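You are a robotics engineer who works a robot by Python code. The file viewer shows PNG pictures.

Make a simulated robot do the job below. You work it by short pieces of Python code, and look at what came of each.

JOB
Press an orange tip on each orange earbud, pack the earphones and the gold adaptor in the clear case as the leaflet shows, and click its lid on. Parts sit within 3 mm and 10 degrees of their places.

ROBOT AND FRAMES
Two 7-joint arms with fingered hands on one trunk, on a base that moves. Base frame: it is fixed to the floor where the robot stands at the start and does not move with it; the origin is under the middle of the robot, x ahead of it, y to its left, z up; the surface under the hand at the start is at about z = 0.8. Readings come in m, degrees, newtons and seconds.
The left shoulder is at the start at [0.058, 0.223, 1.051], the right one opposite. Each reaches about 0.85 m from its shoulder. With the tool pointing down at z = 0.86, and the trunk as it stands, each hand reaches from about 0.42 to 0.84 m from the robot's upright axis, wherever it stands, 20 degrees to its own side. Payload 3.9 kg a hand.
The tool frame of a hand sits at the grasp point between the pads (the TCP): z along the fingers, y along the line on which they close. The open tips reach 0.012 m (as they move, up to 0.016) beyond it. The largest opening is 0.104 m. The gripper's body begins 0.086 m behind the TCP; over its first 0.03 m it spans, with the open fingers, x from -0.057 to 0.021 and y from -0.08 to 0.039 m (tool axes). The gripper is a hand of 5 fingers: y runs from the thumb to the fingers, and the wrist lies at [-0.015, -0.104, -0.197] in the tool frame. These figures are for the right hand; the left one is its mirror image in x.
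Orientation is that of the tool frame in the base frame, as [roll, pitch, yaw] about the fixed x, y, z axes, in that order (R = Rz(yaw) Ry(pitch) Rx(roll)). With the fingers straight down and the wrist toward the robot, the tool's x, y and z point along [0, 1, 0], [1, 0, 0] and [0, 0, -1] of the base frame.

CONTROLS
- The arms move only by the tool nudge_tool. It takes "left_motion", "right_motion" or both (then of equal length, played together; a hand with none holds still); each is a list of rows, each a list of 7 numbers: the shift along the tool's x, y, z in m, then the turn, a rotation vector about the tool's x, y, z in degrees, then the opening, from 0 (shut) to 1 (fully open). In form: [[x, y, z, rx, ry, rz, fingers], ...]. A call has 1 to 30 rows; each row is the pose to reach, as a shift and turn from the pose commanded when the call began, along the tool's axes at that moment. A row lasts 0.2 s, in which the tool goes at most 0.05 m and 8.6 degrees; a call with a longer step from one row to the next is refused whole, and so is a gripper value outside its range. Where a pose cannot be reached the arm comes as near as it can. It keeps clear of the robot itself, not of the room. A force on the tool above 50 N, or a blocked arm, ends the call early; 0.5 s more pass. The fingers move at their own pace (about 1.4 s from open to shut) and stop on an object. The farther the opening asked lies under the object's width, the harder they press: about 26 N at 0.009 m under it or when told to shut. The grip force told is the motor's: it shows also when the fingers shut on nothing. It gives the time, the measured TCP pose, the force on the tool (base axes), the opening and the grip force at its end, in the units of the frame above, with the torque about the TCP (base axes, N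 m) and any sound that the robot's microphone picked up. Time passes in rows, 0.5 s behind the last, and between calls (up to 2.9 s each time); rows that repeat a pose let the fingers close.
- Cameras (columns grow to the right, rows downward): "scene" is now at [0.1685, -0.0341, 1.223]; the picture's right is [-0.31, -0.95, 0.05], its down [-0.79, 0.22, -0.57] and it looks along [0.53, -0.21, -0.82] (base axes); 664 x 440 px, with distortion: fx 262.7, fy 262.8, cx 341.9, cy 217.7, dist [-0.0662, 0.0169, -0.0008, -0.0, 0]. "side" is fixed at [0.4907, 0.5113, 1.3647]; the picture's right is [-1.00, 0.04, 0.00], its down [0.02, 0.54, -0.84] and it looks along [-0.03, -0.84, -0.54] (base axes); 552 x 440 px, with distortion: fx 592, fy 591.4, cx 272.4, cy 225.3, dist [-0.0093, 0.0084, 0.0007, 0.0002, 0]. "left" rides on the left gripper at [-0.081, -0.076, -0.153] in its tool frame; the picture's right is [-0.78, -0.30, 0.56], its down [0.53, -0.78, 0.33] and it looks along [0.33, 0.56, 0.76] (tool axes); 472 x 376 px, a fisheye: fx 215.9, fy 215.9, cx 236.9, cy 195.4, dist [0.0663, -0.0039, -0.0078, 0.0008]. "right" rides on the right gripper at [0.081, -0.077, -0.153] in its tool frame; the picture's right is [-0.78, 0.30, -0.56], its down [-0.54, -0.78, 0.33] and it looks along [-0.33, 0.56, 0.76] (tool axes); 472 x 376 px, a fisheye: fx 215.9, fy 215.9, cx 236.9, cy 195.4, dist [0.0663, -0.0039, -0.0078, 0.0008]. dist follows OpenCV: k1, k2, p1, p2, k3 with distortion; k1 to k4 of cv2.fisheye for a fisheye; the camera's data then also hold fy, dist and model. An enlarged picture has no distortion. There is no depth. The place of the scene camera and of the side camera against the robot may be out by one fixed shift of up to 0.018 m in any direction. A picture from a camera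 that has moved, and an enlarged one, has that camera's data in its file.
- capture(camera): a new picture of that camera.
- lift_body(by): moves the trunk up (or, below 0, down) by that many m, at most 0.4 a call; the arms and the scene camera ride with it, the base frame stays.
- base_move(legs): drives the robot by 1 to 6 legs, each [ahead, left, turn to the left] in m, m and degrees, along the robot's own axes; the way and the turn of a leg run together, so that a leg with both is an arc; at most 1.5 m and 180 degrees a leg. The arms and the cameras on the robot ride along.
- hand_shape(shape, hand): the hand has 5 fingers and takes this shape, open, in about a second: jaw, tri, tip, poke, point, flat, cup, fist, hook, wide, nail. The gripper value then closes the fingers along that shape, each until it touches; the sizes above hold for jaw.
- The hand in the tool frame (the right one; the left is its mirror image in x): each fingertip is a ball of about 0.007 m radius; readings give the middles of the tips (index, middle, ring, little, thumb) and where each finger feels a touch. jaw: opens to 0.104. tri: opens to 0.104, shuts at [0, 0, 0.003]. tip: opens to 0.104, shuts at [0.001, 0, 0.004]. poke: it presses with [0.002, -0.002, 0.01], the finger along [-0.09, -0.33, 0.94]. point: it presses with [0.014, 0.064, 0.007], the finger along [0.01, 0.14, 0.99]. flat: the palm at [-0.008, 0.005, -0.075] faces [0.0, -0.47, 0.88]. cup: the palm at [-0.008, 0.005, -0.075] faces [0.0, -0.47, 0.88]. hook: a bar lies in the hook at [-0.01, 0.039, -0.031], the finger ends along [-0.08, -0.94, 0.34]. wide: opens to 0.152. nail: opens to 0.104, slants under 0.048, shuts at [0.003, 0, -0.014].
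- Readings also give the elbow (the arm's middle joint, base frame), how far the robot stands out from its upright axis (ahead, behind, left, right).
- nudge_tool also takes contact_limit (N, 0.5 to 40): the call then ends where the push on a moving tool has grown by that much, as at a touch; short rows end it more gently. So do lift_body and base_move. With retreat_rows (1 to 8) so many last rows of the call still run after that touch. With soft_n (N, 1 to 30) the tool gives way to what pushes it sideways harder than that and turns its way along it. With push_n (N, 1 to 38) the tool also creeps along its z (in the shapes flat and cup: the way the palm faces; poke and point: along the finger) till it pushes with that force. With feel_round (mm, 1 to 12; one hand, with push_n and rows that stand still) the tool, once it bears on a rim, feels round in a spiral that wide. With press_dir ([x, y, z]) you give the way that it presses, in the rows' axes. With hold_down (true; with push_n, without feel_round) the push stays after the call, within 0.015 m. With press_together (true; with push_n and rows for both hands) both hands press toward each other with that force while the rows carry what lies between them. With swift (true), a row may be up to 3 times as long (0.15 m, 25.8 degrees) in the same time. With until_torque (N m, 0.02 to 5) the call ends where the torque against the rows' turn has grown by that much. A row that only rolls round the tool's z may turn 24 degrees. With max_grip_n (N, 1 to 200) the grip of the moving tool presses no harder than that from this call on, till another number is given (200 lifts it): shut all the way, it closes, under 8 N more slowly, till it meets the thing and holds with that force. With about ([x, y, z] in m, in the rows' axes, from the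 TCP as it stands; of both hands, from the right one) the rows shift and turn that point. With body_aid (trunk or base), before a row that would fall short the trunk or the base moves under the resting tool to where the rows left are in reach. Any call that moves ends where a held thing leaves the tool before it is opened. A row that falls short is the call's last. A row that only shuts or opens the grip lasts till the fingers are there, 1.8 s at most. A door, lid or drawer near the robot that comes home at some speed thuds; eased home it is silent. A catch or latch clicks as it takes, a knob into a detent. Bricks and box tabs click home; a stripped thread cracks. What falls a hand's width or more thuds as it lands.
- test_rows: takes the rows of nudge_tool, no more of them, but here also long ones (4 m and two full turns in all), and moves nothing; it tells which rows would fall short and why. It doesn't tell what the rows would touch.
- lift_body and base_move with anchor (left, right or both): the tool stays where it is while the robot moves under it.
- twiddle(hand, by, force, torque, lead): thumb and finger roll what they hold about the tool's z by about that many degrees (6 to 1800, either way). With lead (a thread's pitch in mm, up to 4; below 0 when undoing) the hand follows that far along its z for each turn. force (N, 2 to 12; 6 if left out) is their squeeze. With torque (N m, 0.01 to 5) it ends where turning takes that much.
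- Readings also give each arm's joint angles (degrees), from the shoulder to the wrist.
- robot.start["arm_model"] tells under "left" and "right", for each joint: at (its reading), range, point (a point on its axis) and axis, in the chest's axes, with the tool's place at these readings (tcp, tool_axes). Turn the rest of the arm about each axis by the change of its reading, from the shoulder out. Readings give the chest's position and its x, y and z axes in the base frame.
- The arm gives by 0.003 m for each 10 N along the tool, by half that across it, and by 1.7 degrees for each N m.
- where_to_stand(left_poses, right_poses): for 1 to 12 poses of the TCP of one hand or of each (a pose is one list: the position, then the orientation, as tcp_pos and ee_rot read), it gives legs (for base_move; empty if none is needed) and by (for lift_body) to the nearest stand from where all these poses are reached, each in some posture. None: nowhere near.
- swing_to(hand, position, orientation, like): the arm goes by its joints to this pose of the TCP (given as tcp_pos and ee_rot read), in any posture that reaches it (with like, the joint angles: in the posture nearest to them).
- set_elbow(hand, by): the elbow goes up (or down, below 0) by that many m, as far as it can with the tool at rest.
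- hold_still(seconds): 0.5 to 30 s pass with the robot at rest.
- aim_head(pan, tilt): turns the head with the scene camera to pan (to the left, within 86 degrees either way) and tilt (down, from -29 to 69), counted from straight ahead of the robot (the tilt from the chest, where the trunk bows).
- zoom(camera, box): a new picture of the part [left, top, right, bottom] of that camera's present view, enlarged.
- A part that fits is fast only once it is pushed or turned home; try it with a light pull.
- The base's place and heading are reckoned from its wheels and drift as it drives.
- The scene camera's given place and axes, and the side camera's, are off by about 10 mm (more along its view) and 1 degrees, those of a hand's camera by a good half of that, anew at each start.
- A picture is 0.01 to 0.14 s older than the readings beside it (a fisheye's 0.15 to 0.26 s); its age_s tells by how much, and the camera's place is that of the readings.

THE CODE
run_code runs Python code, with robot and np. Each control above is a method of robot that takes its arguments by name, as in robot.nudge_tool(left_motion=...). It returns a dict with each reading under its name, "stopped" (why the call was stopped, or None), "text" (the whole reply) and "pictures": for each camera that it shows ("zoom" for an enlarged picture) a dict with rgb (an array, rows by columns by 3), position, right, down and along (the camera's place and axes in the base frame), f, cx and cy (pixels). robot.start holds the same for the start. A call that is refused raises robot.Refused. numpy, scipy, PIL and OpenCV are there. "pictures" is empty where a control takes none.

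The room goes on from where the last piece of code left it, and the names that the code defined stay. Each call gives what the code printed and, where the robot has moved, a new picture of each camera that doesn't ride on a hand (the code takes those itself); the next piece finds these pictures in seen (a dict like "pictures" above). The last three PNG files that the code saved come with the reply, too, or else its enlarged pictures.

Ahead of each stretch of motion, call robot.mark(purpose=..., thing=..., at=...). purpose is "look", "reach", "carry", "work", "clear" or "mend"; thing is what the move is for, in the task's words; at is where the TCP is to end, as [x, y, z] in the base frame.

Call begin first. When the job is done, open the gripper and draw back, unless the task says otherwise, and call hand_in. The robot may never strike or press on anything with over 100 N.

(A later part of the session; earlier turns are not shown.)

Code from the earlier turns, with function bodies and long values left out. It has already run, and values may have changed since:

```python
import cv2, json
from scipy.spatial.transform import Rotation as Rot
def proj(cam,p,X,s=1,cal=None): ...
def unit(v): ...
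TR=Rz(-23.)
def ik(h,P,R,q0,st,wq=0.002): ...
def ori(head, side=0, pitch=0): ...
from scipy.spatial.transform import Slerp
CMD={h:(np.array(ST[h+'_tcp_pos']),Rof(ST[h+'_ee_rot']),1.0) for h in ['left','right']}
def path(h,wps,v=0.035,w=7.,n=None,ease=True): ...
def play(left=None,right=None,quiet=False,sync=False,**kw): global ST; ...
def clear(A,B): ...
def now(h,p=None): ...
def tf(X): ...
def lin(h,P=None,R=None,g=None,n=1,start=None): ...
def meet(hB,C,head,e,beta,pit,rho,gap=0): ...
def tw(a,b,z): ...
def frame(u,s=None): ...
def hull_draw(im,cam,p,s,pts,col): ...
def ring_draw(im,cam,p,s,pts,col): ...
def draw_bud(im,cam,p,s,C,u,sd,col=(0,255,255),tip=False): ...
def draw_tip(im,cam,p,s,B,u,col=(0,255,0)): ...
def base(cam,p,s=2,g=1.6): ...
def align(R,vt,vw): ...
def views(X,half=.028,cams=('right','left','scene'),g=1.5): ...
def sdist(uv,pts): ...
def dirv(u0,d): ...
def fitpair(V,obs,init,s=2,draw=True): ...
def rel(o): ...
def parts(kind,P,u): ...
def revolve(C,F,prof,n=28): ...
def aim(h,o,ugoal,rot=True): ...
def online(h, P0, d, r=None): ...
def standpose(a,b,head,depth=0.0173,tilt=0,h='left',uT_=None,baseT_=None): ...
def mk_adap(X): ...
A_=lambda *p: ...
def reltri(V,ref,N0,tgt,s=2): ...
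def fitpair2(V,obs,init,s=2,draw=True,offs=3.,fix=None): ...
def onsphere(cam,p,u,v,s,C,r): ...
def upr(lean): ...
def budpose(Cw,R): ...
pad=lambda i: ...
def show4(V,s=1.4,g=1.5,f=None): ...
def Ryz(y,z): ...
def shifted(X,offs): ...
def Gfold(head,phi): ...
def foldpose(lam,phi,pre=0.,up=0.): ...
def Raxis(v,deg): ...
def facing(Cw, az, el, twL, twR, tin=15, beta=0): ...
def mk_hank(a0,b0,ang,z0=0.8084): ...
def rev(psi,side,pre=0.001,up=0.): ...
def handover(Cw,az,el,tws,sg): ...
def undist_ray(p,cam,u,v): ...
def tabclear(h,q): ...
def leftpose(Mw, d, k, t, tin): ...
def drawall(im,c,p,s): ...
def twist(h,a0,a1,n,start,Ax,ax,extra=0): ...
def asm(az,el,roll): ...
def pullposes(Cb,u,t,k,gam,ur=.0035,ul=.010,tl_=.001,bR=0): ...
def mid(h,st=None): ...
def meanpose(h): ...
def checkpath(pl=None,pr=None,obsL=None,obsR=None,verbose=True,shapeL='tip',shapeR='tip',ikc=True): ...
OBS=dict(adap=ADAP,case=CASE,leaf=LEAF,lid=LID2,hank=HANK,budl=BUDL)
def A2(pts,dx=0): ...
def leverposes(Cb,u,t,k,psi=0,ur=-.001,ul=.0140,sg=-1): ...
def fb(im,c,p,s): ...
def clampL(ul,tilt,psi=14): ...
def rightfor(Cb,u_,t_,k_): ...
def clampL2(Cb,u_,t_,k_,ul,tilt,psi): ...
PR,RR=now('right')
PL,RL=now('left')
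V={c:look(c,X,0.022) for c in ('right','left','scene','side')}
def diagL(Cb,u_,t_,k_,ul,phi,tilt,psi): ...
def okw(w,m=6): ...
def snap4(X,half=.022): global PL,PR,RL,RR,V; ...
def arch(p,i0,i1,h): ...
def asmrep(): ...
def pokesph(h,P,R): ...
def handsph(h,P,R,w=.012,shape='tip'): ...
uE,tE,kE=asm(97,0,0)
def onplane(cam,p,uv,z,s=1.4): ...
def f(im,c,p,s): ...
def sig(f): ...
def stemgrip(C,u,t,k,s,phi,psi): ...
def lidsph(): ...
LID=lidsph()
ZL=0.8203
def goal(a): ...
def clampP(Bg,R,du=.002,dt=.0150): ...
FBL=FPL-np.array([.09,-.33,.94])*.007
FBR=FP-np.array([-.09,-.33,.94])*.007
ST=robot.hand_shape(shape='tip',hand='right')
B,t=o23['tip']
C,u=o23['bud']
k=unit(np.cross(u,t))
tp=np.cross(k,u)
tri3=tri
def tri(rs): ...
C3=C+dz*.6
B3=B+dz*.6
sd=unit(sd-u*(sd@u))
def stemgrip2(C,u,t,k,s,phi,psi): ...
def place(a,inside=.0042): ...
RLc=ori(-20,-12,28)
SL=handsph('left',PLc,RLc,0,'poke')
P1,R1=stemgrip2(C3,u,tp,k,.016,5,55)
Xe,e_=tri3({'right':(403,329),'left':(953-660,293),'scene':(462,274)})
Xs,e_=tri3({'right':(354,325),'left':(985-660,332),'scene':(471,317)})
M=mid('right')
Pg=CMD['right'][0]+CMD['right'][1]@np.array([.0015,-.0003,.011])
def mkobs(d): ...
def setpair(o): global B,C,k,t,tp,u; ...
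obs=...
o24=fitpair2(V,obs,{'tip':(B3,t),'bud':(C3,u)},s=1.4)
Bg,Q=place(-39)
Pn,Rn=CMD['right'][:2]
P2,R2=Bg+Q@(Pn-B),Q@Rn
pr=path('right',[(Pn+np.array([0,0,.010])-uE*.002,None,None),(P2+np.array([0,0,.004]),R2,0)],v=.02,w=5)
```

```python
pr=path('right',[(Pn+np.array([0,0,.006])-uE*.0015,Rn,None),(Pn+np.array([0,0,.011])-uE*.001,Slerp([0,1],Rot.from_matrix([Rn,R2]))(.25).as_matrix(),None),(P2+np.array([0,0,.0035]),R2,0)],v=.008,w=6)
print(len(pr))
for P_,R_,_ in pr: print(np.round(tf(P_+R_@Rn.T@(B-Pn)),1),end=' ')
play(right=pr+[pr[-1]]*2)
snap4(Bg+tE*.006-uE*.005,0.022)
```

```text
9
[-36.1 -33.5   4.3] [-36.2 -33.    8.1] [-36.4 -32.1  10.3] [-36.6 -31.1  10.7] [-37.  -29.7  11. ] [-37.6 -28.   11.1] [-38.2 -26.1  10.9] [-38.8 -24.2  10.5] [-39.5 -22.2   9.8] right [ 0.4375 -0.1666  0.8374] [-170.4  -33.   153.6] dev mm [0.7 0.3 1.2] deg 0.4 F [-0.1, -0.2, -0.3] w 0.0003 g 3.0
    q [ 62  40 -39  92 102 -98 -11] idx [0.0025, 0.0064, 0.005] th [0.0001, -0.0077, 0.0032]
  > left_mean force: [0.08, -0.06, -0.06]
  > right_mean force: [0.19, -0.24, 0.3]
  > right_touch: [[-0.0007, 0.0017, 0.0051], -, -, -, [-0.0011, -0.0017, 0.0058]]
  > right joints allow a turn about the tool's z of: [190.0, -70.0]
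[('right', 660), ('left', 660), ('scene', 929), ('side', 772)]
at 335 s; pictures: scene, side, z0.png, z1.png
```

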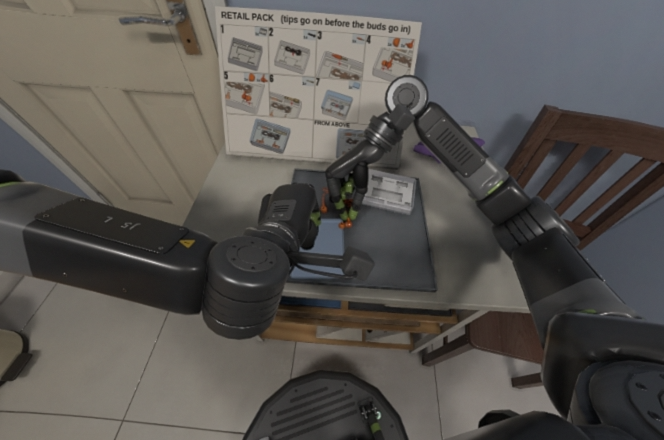

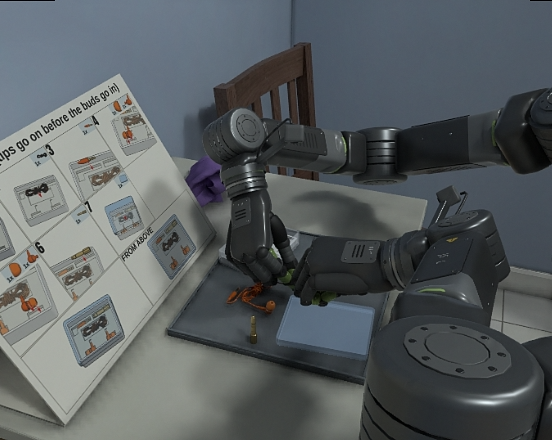

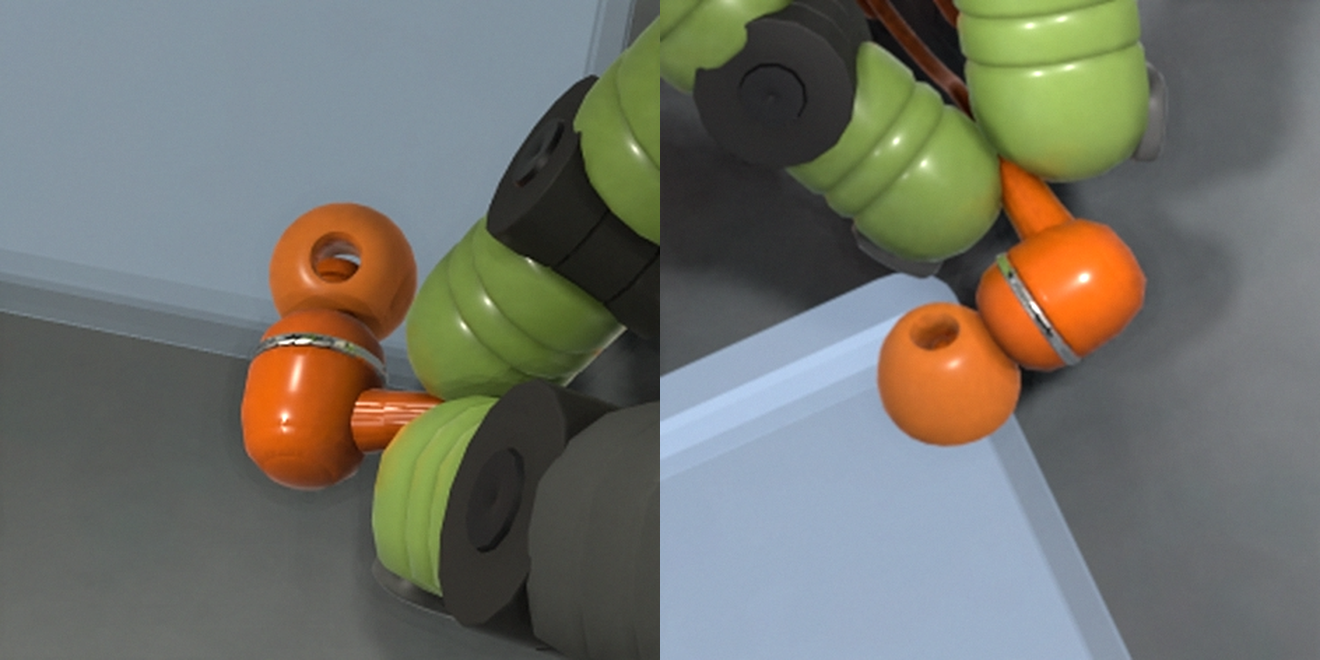

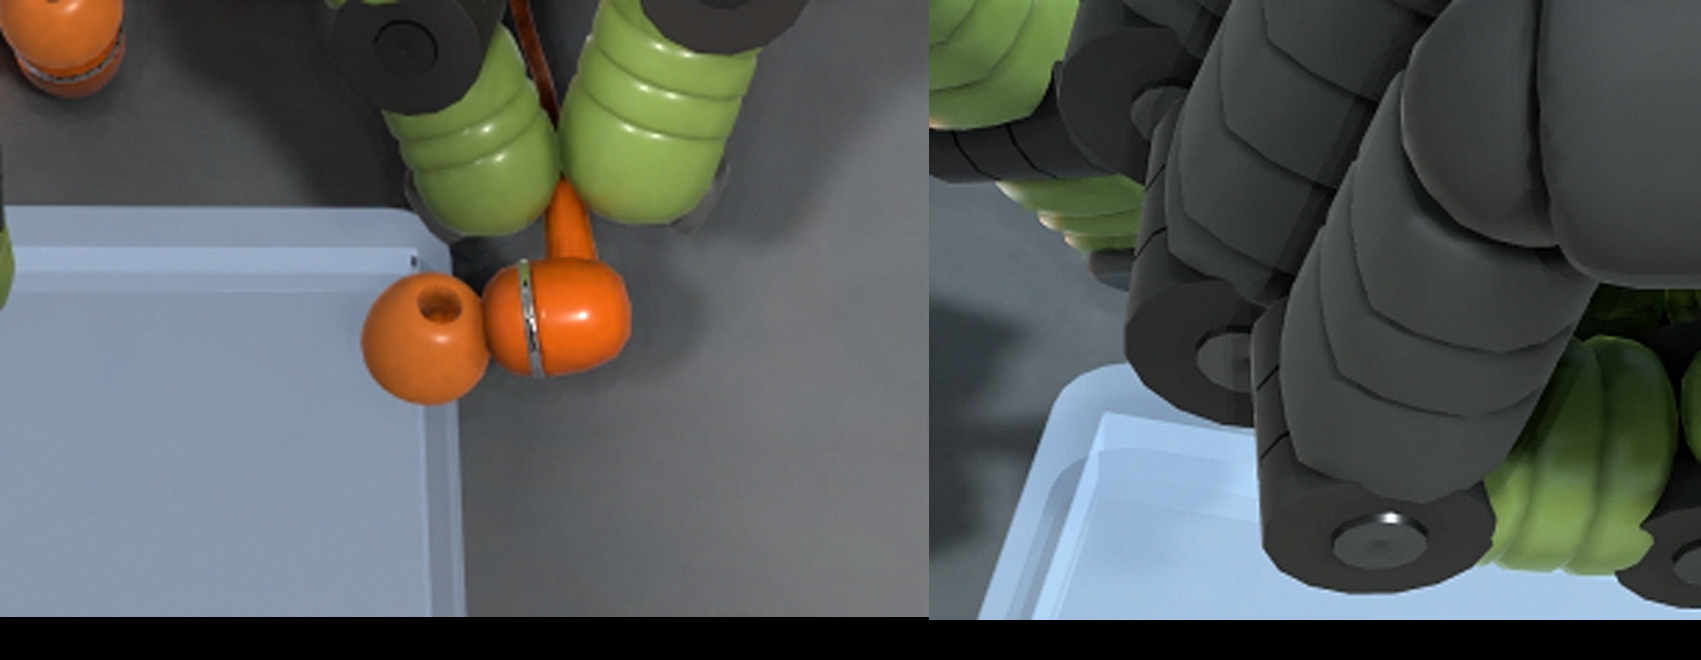

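```python
obs=mkobs({('tip','right'):{'sil':[(270,275),(279,240),(305,213),(343,202),(380,212),(406,240),(416,275),(408,312),(385,338)],'hole':(336,257)},
('bud','right'):{'body':[(242,420),(246,375),(260,340),(285,315),(318,307),(352,316),(376,340),(355,470),(315,489),(275,483),(250,458)],'ring':[(257,350),(290,340),(325,340),(358,351),(381,370)]},
('tip','left'):{'sil':[(878,378),(887,340),(910,313),(942,302),(1020,378),(1010,412),(985,437),(948,446),(912,436),(887,410)],'hole':(934,331)},
('bud','left'):{'body':[(976,300),(985,272),(1070,220),(1100,223),(1128,243),(1145,280),(1138,312),(1100,345),(1070,365),(1045,371),(1015,362)],'ring':[(1003,260),(1017,285),(1037,318),(1058,345),(1074,361)]},
('tip','scene'):{'sil':[(362,342),(371,308),(395,283),(430,273),(463,282),(488,355),(477,382),(455,400),(428,405),(393,395),(371,372)],'hole':(440,304)},
('bud','scene'):{'body':[(481,305),(492,275),(515,261),(600,260),(622,277),(631,315),(622,352),(595,369),(555,376),(520,374),(497,358)],'ring':[(524,265),(526,290),(531,320),(534,350),(538,372)]}})
o25=fitpair2(V,obs,{'tip':(Bg+tE*.0035,tE),'bud':(Bg+Q@(C-B)+tE*.0035,Q@u)},s=1.4);setpair(o25)
Xh,e_=tri3({'right':(336,257),'left':(934-660,331),'scene':(440,304)});print('hole',np.round(tf(Xh),1),e_,np.round(tf(B+t*.0087),1))
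for z in (0.8193,0.8203,0.8213):
    print(z,'scene',[np.round(tf(onplane('scene',V['scene'],uv,z)),1)[:2].tolist() for uv in [(459,410),(467,610)]],
      'left',[np.round(tf(onplane('left',V['left'],(uv[0]-660,uv[1]),z)),1)[:2].tolist() for uv in [(1017,415),(1130,658)]],
      'right',[np.round(tf(onplane('right',V['right'],uv,z)),1)[:2].tolist() for uv in [(0,250),(270,294)]])
print('right bottom',[np.round(tf(onplane('right',V['right'],uv,.8084)),1)[:2].tolist() for uv in [(0,312),(250,357)]])
```

```text
rms 1.03 offsets [[-0.2, 0.0], [1.4, 2.3], [1.1, 1.8], [-0.0, -0.0]] scale % [ 1.1 -0.9]
B [-39.2 -22.2   9.2] t [-0.056 -0.143  0.988] C [-37.2 -34.6  14.6] u [-0.16   0.977 -0.141] kink 105.7 B in (u,tp,k) [13.19 -3.56 -0.19]
hole [-40.1 -23.7  15.4] [-0.6  0.8 -0.1 -0.4 -1.  -0. ] [-39.7 -23.4  17.8]
0.8193 scene [[-45.0, -27.5], [-66.9, -30.1]] left [[-43.7, -27.3], [-70.6, -30.2]] right [[-69.3, -27.7], [-45.8, -24.0]]
0.8203 scene [[-45.6, -27.5], [-67.5, -30.1]] left [[-44.6, -27.4], [-71.3, -30.3]] right [[-69.0, -28.0], [-45.6, -24.3]]
0.8213 scene [[-46.3, -27.5], [-68.1, -30.1]] left [[-45.5, -27.5], [-72.0, -30.4]] right [[-68.6, -28.3], [-45.4, -24.7]]
right bottom [[-70.3, -29.6], [-47.5, -26.4]]
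at 335 s; pictures: none, as the robot has not moved
```

```python
Pr=CMD['right'][0]+np.array([0,0,-.0013])
Bc=tw(-39.5,-22.6,ZL)
PLh=Bc+tE*(.0154+.005)+uE*.0005-RLc@FBL
pl=path('left',[(PLh+uE*.006-kE*.005+tE*.008,RLc,1),(PLh,RLc,1)],v=.012)
pr=lin('right',Pr,n=len(pl))
checkpath(pl,pr,OBS,OBS,shapeL='poke')
play(left=pl+[pl[-1]]*2,right=pr)
def fbp(im,c,p,s):
    for h in ('left','right'):
        P,R=now(h)
        for i in ((0,) if ST[h+'_shape']=='poke' else (0,4)):
            X=P+R@np.array(ST[h+'_fingertips'][i]);uv=proj(c,p,X,s)[0];r=p['f']*s*.007/np.linalg.norm(X-p['position'])
            cv2.circle(im,tuple(int(v) for v in uv),int(r),(255,255,0) if h=='left' else (255,0,255),1,cv2.LINE_AA);cv2.circle(im,tuple(int(v) for v in uv),2,(255,255,255),-1)
snap4(Bg+tE*.008-uE*.003,0.022);show4(V,f=fbp)
```

```text
6 rows {'l-adap': (49.8, 5), 'l-case': (68.9, 5), 'l-leaf': (177.1, 5), 'l-lid': (15.3, 5), 'l-hank': (58.4, 5), 'l-budl': (41.4, 5), 'l-low': (25.7, 5), 'l-ikerr': (-0.0, 5), 'l-margin': (16.3, 0), 'l-tab': (105.0, 5), 'r-adap': (62.5, 5), 'r-case': (17.3, 5), 'r-leaf': (85.9, 5), 'r-lid': (4.9, 5), 'r-hank': (8.9, 5), 'r-budl': (17.9, 5), 'r-low': (15.0, 5), 'r-ikerr': (-0.0, 5), 'r-margin': (29.8, 0), 'r-tab': (101.0, 0), 'hands': (2.2, 5)} {'left': [82, 6, -94, 120, 7, -90, 99], 'right': [81, 50, -71, 91, 118, -81, -18]}
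left [ 0.4264 -0.1459  0.8445] [151.9  11.9  70. ] dev mm [-0.2  0.2  1.5] deg 0.1 F [-0.1, 0.0, 0.4] w 0.0 g 0.0
    q [ 102    2 -109  121   17  -86  120] idx [-0.0024, 0.0016, 0.0029] th [-0.0062, -0.0029, -0.0418]
right [ 0.437  -0.1663  0.8336] [-170.4  -33.   153.6] dev mm [ 0.2  0.6 -1.3] deg 0.4 F [0.7, -0.6, 0.7] w 0.0003 g 3.0
    q [ 62  40 -39  92 102 -98 -11] idx [0.0025, 0.0064, 0.005] th [0.0001, -0.0077, 0.0032]
  > left_mean force: [0.21, 0.01, 0.05]
  > right_mean force: [-0.05, -0.17, -0.08]
  > right_touch: [[-0.0003, 0.0021, 0.0054], -, -, -, [-0.0006, -0.002, 0.0049]]
  > left joints allow a turn about the tool's z of: [200.0, -70.0]
  > right joints allow a turn about the tool's z of: [190.0, -70.0]
[('right', 660), ('left', 660), ('scene', 929), ('side', 772)]
[('right', 660), ('left', 660), ('scene', 929), ('side', 772)]
at 336 s; pictures: scene, side, z0.png, z1.png
```

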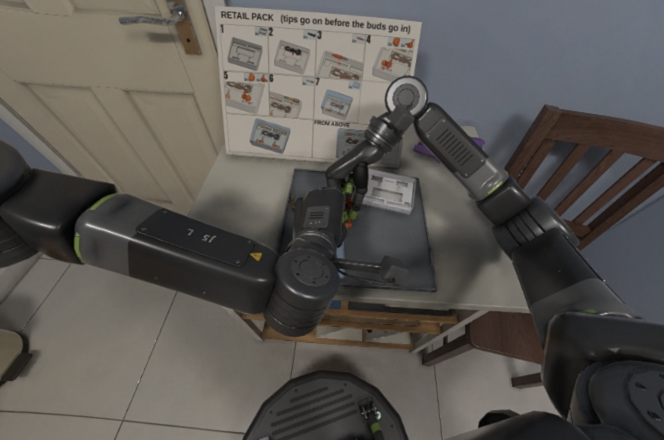

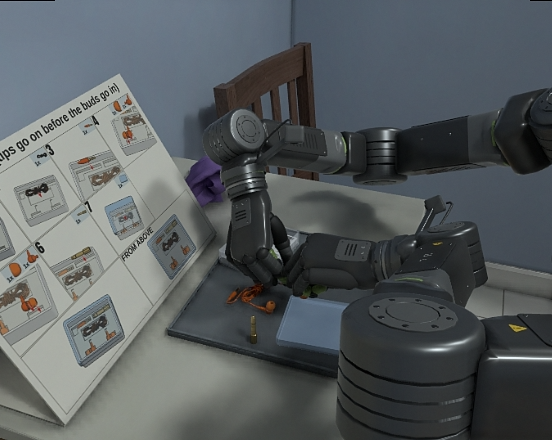

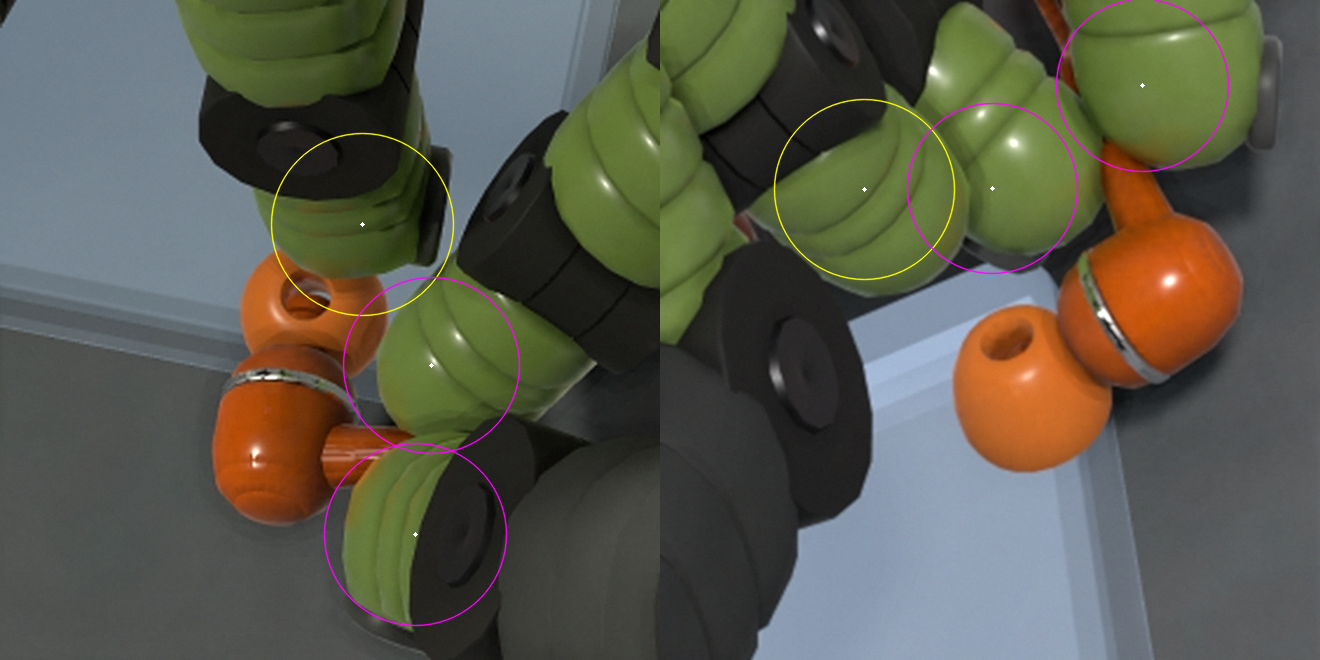

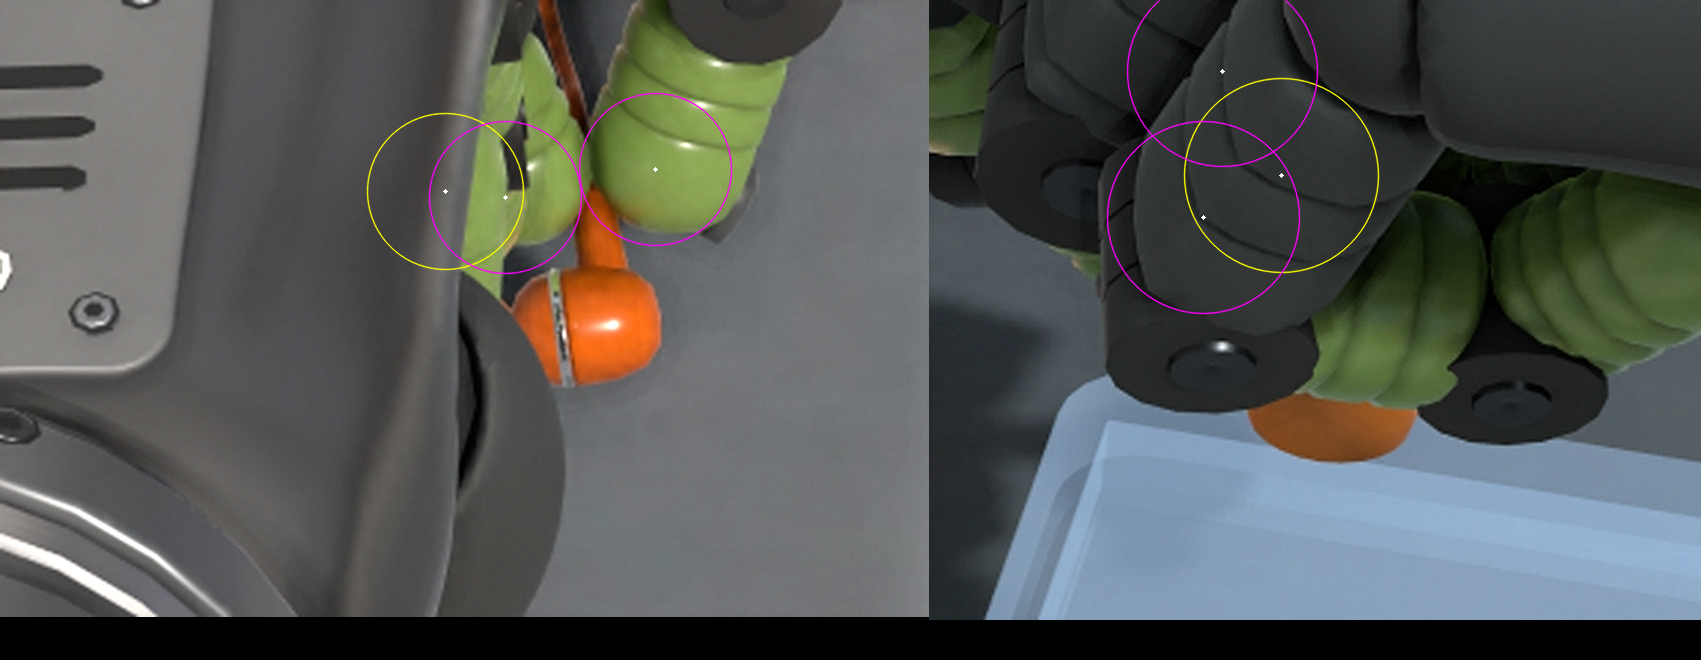

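```python
Xh,e_=tri3({'right':(307,294),'left':(1008-660,340)});print('hole',np.round(tf(Xh),1),e_)
Xb,e_=tri3({'right':(347,187),'left':(880-660,206)});print('ball',np.round(tf(Xb),1),e_)
Xm=PL+RL@np.array(ST['left_fingertips'][0]);print('model ball',np.round(tf(Xm),1))
E=np.c_[uE,tE,kE];print('ball-hole (u,t,k)',np.round(E.T@(Xb-Xh)*1e3,1),np.round(E.T@(Xm-Xh)*1e3,1))
obs=mkobs({('tip','right'):{'sil':[(241,315),(248,282),(268,258),(385,300),(386,330),(375,358)],'hole':(307,294)},
('bud','right'):{'body':[(212,455),(216,410),(230,375),(255,351),(288,343),(322,352),(346,376),(325,503),(285,524),(245,517),(220,492)],'ring':[(227,385),(260,376),(295,376),(328,387),(350,405)]},
('tip','left'):{'sil':[(953,385),(962,345),(985,317),(1020,305),(1050,312),(1112,400),(1100,438),(1070,463),(1030,471),(992,460),(964,428)],'hole':(1008,340)},
('bud','left'):{'body':[(1058,305),(1067,270),(1170,212),(1205,222),(1232,250),(1243,290),(1230,330),(1195,360),(1165,378),(1130,388),(1100,381)],'ring':[(1083,258),(1090,290),(1108,325),(1130,357),(1158,378)]},
('tip','side'):{'sil':[(1250,412),(1265,438),(1300,457),(1340,462),(1380,455),(1405,438),(1415,412)]},
('bud','scene'):{'body':[(512,305),(525,282),(548,271),(630,268),(652,285),(661,323),(652,358),(625,376),(585,385)],'ring':[(553,275),(556,300),(561,330),(564,358),(568,381)]}})
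o26=fitpair2(V,obs,{'tip':(Bc,tE),'bud':(C-tE*.003,u)},s=1.4);setpair(o26)
print('left edge',[np.round(tf(onplane('left',V['left'],(uv[0]-660,uv[1]),ZL)),1)[:2].tolist() for uv in [(1114,420),(1153,658)]])
```

```text
hole [-41.7 -25.   14.8] [-0.4  1.8 -1.7  0.2]
ball [-39.2 -21.1  29. ] [-0.3  1.9 -1.8  0.1]
model ball [-37.4 -21.7  29. ]
ball-hole (u,t,k) [ 3.5 14.3  2.9] [ 2.8 14.2  4.7]
rms 1.07 offsets [[-2.1, -1.7], [2.2, 0.7], [0.9, 0.9], [1.8, -0.9]] scale % [ 1.3 -0.9]
B [-39.4 -22.9   5.7] t [-0.028 -0.135  0.99 ] C [-37.5 -35.2  11.7] u [-0.192  0.973 -0.131] kink 104.8 B in (u,tp,k) [13.14 -4.35  0.23]
left edge [[-44.7, -31.6], [-66.3, -34.1]]
at 336 s; pictures: none, as the robot has not moved
```

```python
Pa=CMD['left'][0]-uE*.002-kE*.0029-tE*.0035
pl=lin('left',Pa,n=2)+lin('left',Pa-tE*.0045,n=6,start=(Pa,RLc,1))
play(left=pl+[pl[-1]]*3)
snap4(Bg+tE*.008-uE*.003,0.022)
```

```text
left [ 0.4226 -0.1463  0.8365] [151.9  11.9  70. ] dev mm [-0.6  0.9  1.5] deg 0.1 F [-0.8, -0.1, 0.1] w 0.0 g 0.1
    q [ 101    2 -109  120   16  -87  120] idx [-0.0024, 0.0016, 0.0029] th [-0.0062, -0.0029, -0.0418]
  > left_mean force: [-0.02, 0.12, -0.04]
  > right_mean force: [-0.12, 0.06, 0.43]
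  > right_touch: [[-0.0002, 0.0021, 0.0056], -, -, -, [-0.001, -0.0021, 0.0049]]
  > left joints allow a turn about the tool's z of: [200.0, -70.0]
[('right', 660), ('left', 660), ('scene', 929), ('side', 772)]
at 339 s; pictures: scene, side, z0.png, z1.png
```

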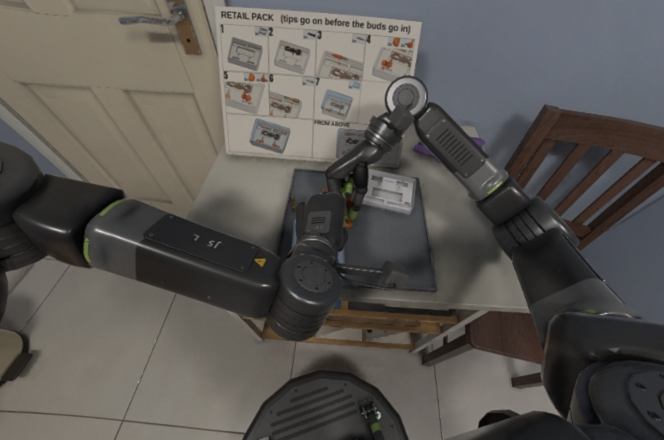

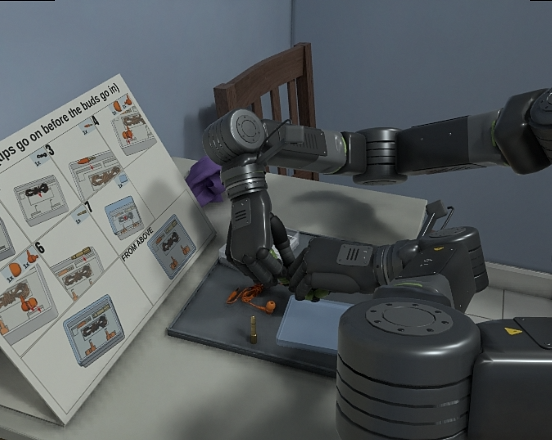

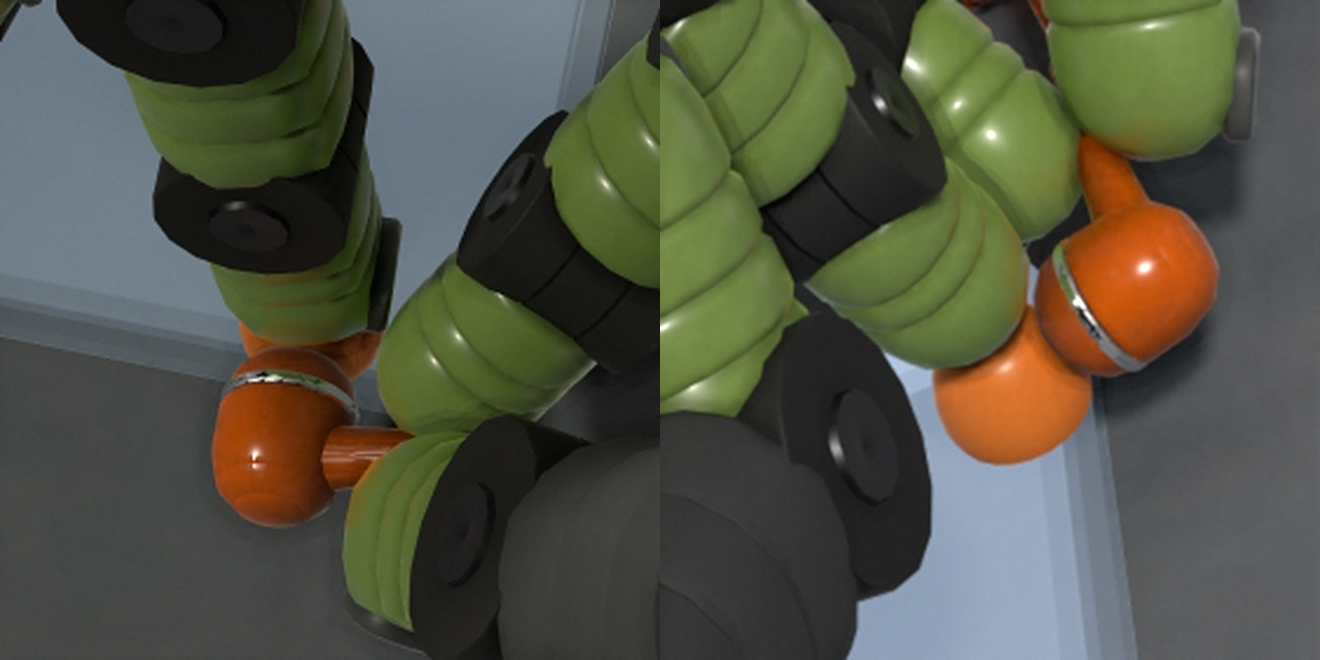

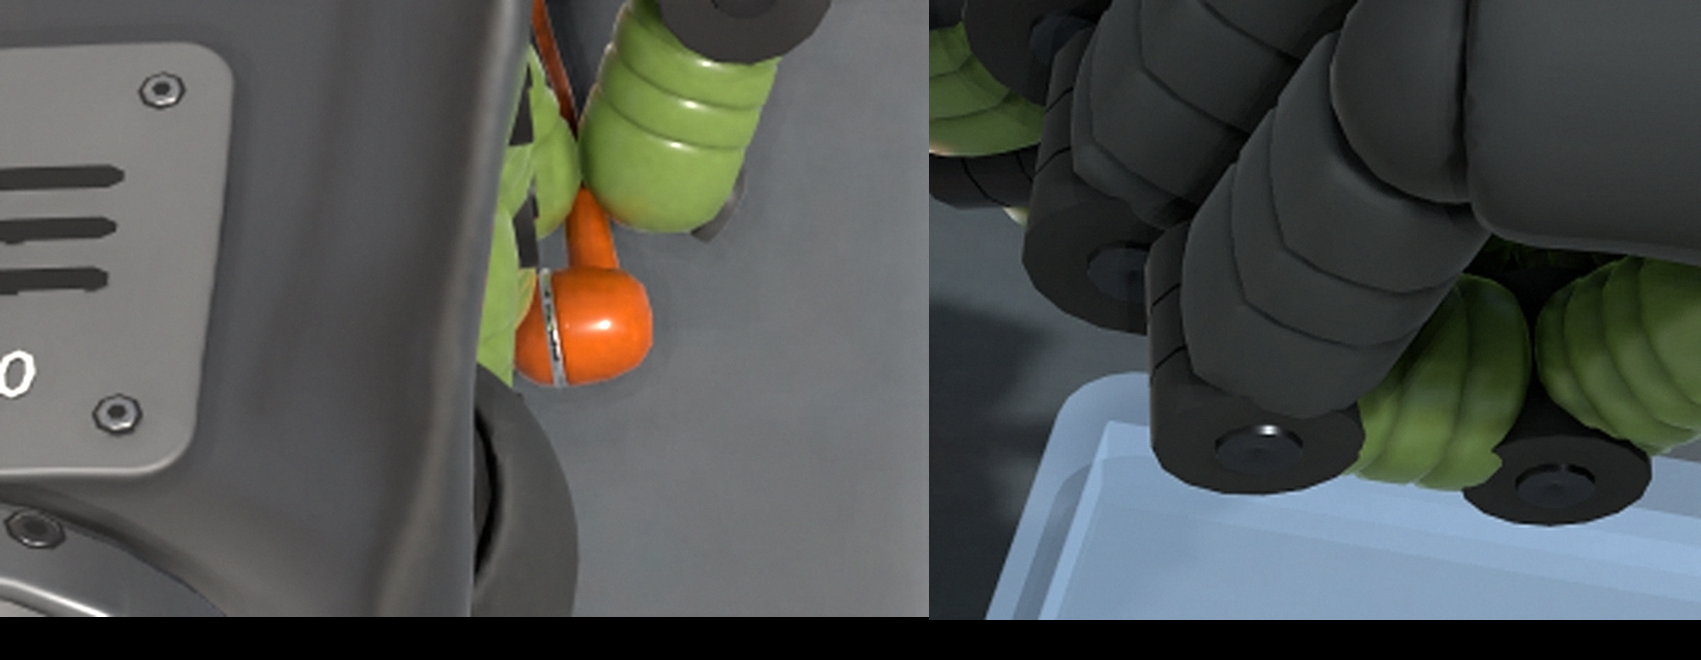

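```python
def comp(h,f):
    z=CMD[h][1][:,2];f=np.array(f,float);return (0.15*f+0.15*(z@f)*z)*1e-3
Pa=CMD['left'][0]+comp('left',[0,0,-6])-tE*.0012+uE*.0004
play(left=lin('left',Pa,n=4)+[(Pa,RLc,1)]*3)
snap4(Bg+tE*.008-uE*.003,0.022)
```

```text
left [ 0.4241 -0.1476  0.8354] [151.9  12.   69.9] dev mm [ 0.5 -0.5  3.2] deg 0.1 F [-1.2, -0.4, 3.4] w 0.0 g 0.1
    q [ 101    2 -110  120   15  -86  120] idx [-0.0024, 0.0016, 0.0029] th [-0.0062, -0.0029, -0.0418]
  > left_mean force: [-0.66, 0.17, 3.08]
  > left_touch: [[-0.0012, -0.0004, 0.0077], -, -, -, -]
  > right_mean force: [0.6, 0.02, 0.17]
  > right_touch: [[-0.0002, 0.0021, 0.0048], -, -, -, [-0.0011, -0.0023, 0.0044]]
  > left joints allow a turn about the tool's z of: [210.0, -70.0]
[('right', 660), ('left', 660), ('scene', 929), ('side', 772)]
at 341 s; pictures: scene, side, z0.png, z1.png
```

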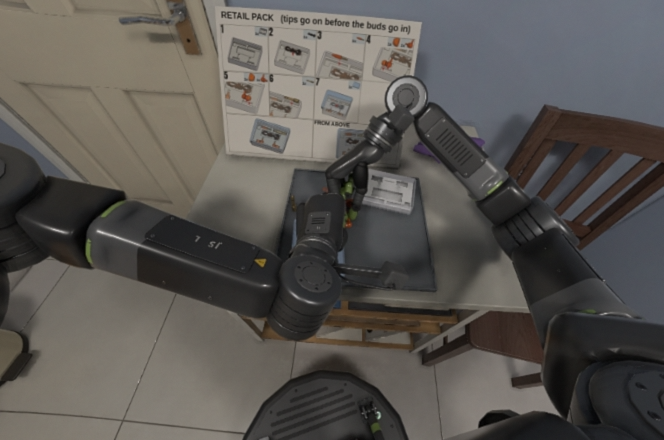

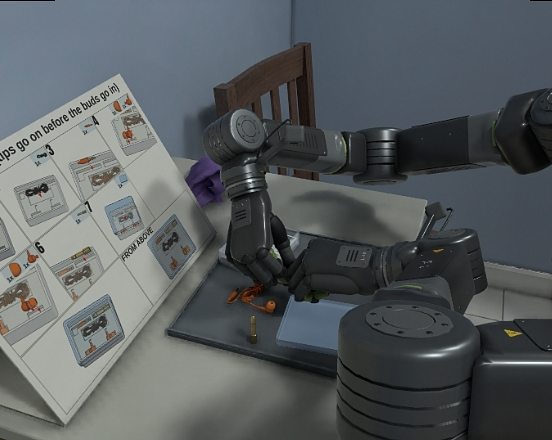

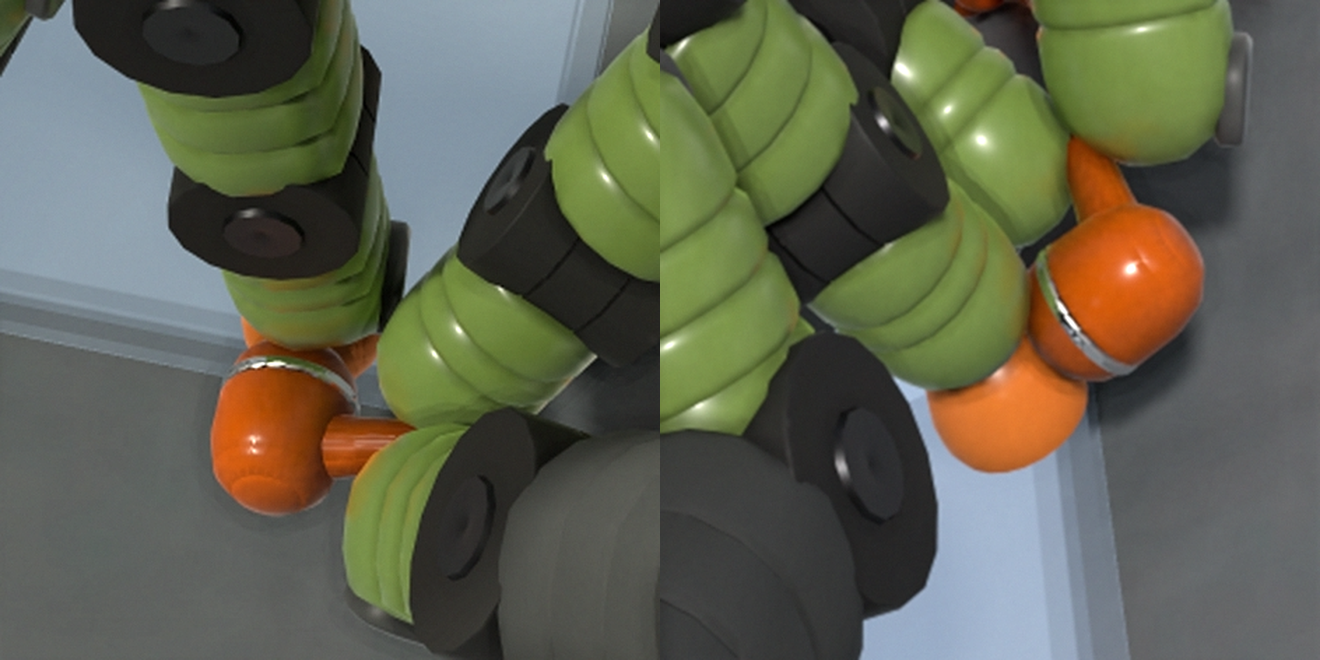

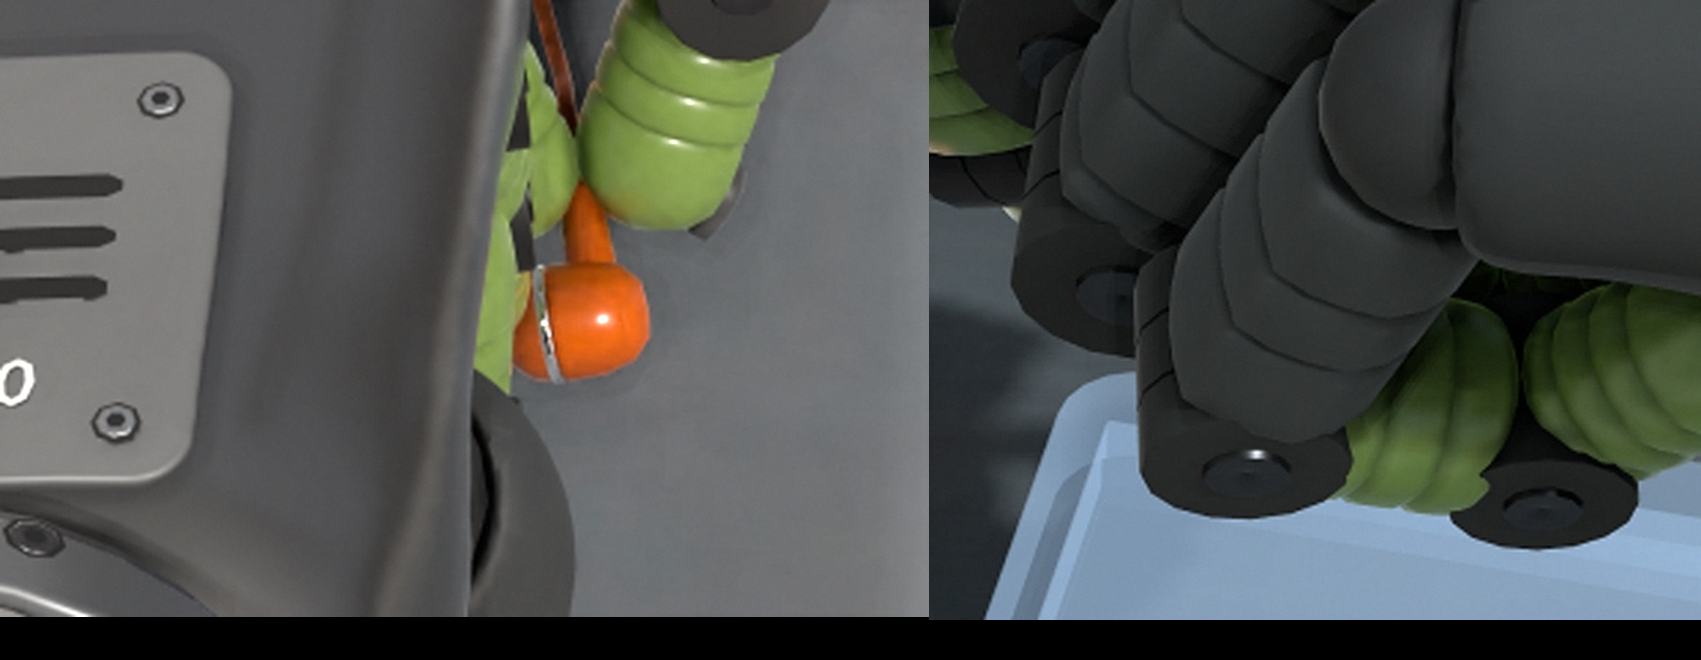

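```python
Pa=CMD['left'][0]+comp('left',[-.6,0,-10])
play(left=lin('left',Pa,n=4)+[(Pa,RLc,1)]*3)
snap4(Bg+tE*.008-uE*.003,0.022)
```

```text
left [ 0.4251 -0.1486  0.831 ] [151.9  12.   69.9] dev mm [ 1.1 -1.1  1.4] deg 0.1 F [-0.5, 0.2, 4.3] w 0.0 g 0.0
    q [ 102    2 -110  120   15  -86  121] idx [-0.0024, 0.0016, 0.0029] th [-0.0062, -0.0029, -0.0418]
  > left_mean force: [-1.69, 0.57, 5.64]
  > left_touch: [[-0.001, 0.0035, 0.0074], -, -, -, -]
  > right_mean force: [1.15, -0.74, 1.36]
  > right_touch: [[0.0019, 0.0037, 0.0062], -, -, -, [-0.001, -0.0022, 0.0047]]
  > left joints allow a turn about the tool's z of: [210.0, -70.0]
[('right', 660), ('left', 660), ('scene', 929), ('side', 772)]
at 346 s; pictures: scene, side, z0.png, z1.png
```

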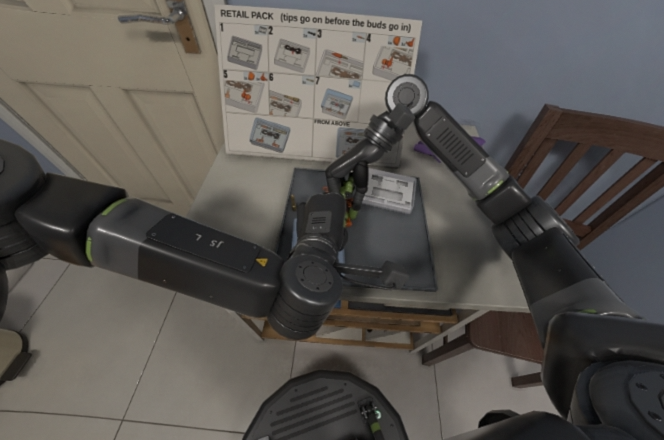

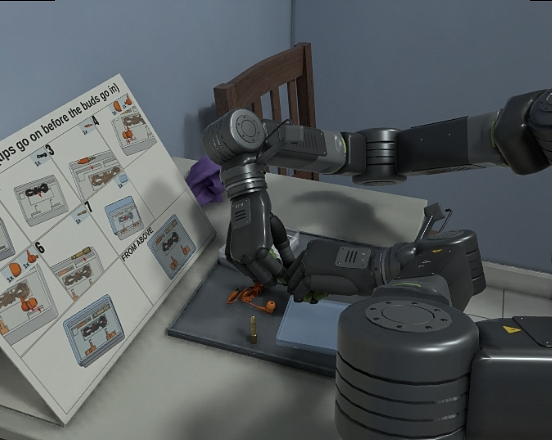

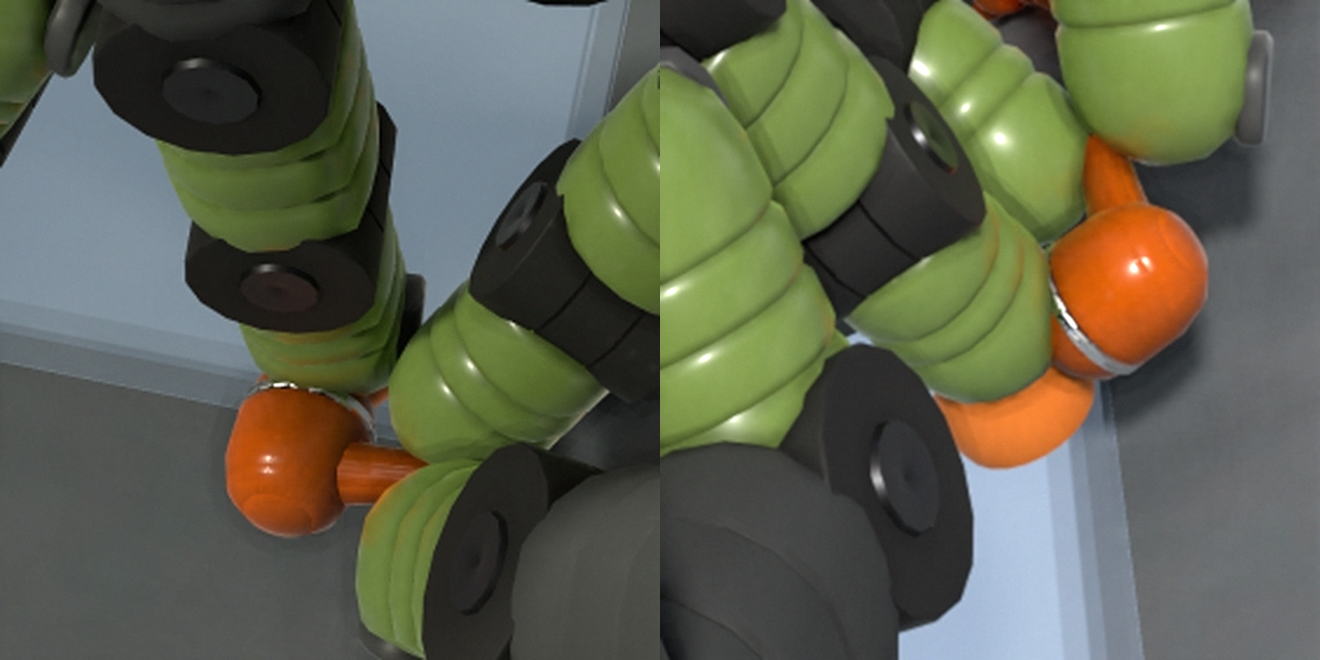

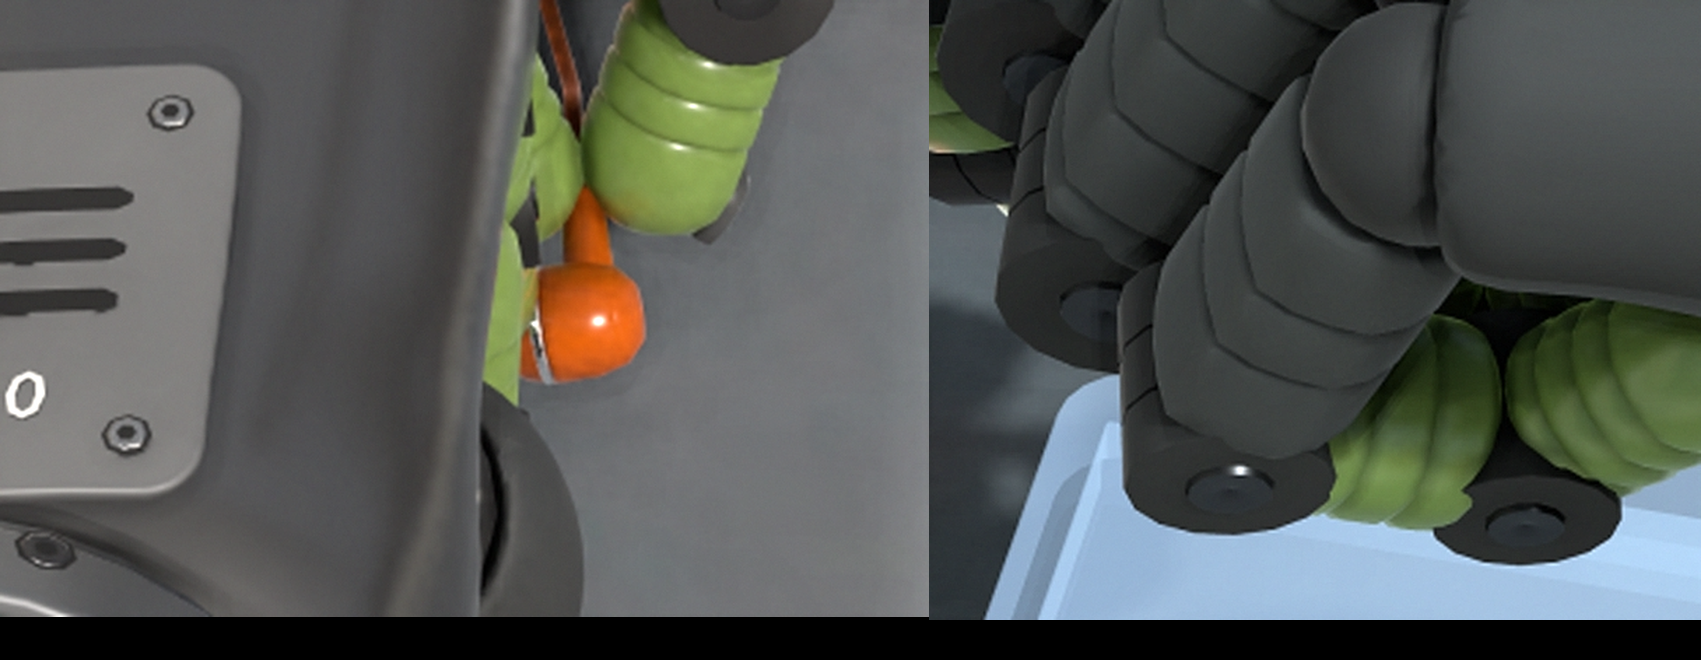

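```python
obs=mkobs({('bud','right'):{'body':[(225,465),(230,430),(243,400),(258,381),(372,410),(338,520),(300,537),(262,530),(235,500)],'ring':[(250,392),(280,385),(312,389),(345,402),(370,422)]},
('tip','left'):{'sil':[(938,400),(948,432),(972,460),(1003,468),(1045,458),(1078,432),(1092,395)]},
('bud','left'):{'body':[(1052,255),(1075,230),(1140,204),(1170,212),(1197,240),(1209,280),(1198,320),(1165,352),(1135,372),(1100,380),(1070,370)],'ring':[(1056,300),(1072,330),(1098,355),(1128,369)]},
('bud','scene'):{'body':[(560,265),(612,264),(635,280),(646,322),(638,358),(612,374),(575,381),(550,383),(525,374)],'ring':[(535,325),(539,352),(547,380)]}})
o27=fitpair2(V,obs,{'tip':(Bc,tE),'bud':(C+tE*.002,unit(u-tE*.2))},s=1.4);setpair(o27)
print('right edge',[np.round(tf(onplane('right',V['right'],uv,ZL)),1)[:2].tolist() for uv in [(0,300),(240,340)]],'bottom',[np.round(tf(onplane('right',V['right'],uv,.8084)),1)[:2].tolist() for uv in [(0,364),(235,408)]])
print('left edge',[np.round(tf(onplane('left',V['left'],(uv[0]-660,uv[1]),ZL)),1)[:2].tolist() for uv in [(1114,420),(1143,658)]])
```

```text
rms 0.88 offsets [[-0.9, 0.3], [0.5, 1.0], [0.4, 0.8], [0.0, -0.0]] scale % [-0.  -3.9]
B [-36.6 -22.1   4.7] t [-0.124 -0.175  0.977] C [-37.6 -35.2  13.3] u [-0.065  0.95  -0.307] kink 117.2 B in (u,tp,k) [14.98 -4.5   1.23]
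right edge [[-68.1, -29.0], [-47.5, -25.8]] bottom [[-69.4, -30.7], [-48.1, -27.8]]
left edge [[-44.6, -31.7], [-66.8, -34.3]]
at 346 s; pictures: none, as the robot has not moved
```

```python
PLn,RLn=CMD['left'][:2];SLn=handsph('left',PLn+tE*.002,RLn,0,'poke')
Xt=C-u*.003+tE*.0125
qR=np.array(ST['right_joint angles']);Rn=CMD['right'][1];out=[]
for head in range(20,111,10):
  for side in range(-30,31,10):
    for pitch in range(0,41,10):
        R=ori(head,side,pitch);fd=R@np.array([-.09,-.33,.94]);ang=np.degrees(np.arccos(-fd[2]))
        if ang>26: continue
        S=handsph('right',Xt-R@FBR,R,0,'poke');S8=S.copy();S8[:,2]-=.008
        D=np.linalg.norm(SLn[:,None,:3]-S[None,:,:3],axis=2)-SLn[:,None,3]-S[None,:,3];D[:4,:3]=1
        c=min(D.min()*1e3,clear(S8[4:],SLn)[0]+1)
        if c<2.5 or clear(S8,OBS['case'])[0]<5: continue
        q,e,_,m=ik('right',Xt-R@FBR,R,qR,ST)
        if e<.5 and m>8: out.append((round(np.degrees(Rot.from_matrix(R@Rn.T).magnitude())),head,side,pitch,'finger',round(ang),'tool',round(np.degrees(np.arccos(-R[2,2]))),'clear',round(c,1),'m',round(m),'tab',tabclear('right',q)))
for o_ in sorted(out)[:30]: print(o_)
```

```text
at 346 s; pictures: none, as the robot has not moved
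```

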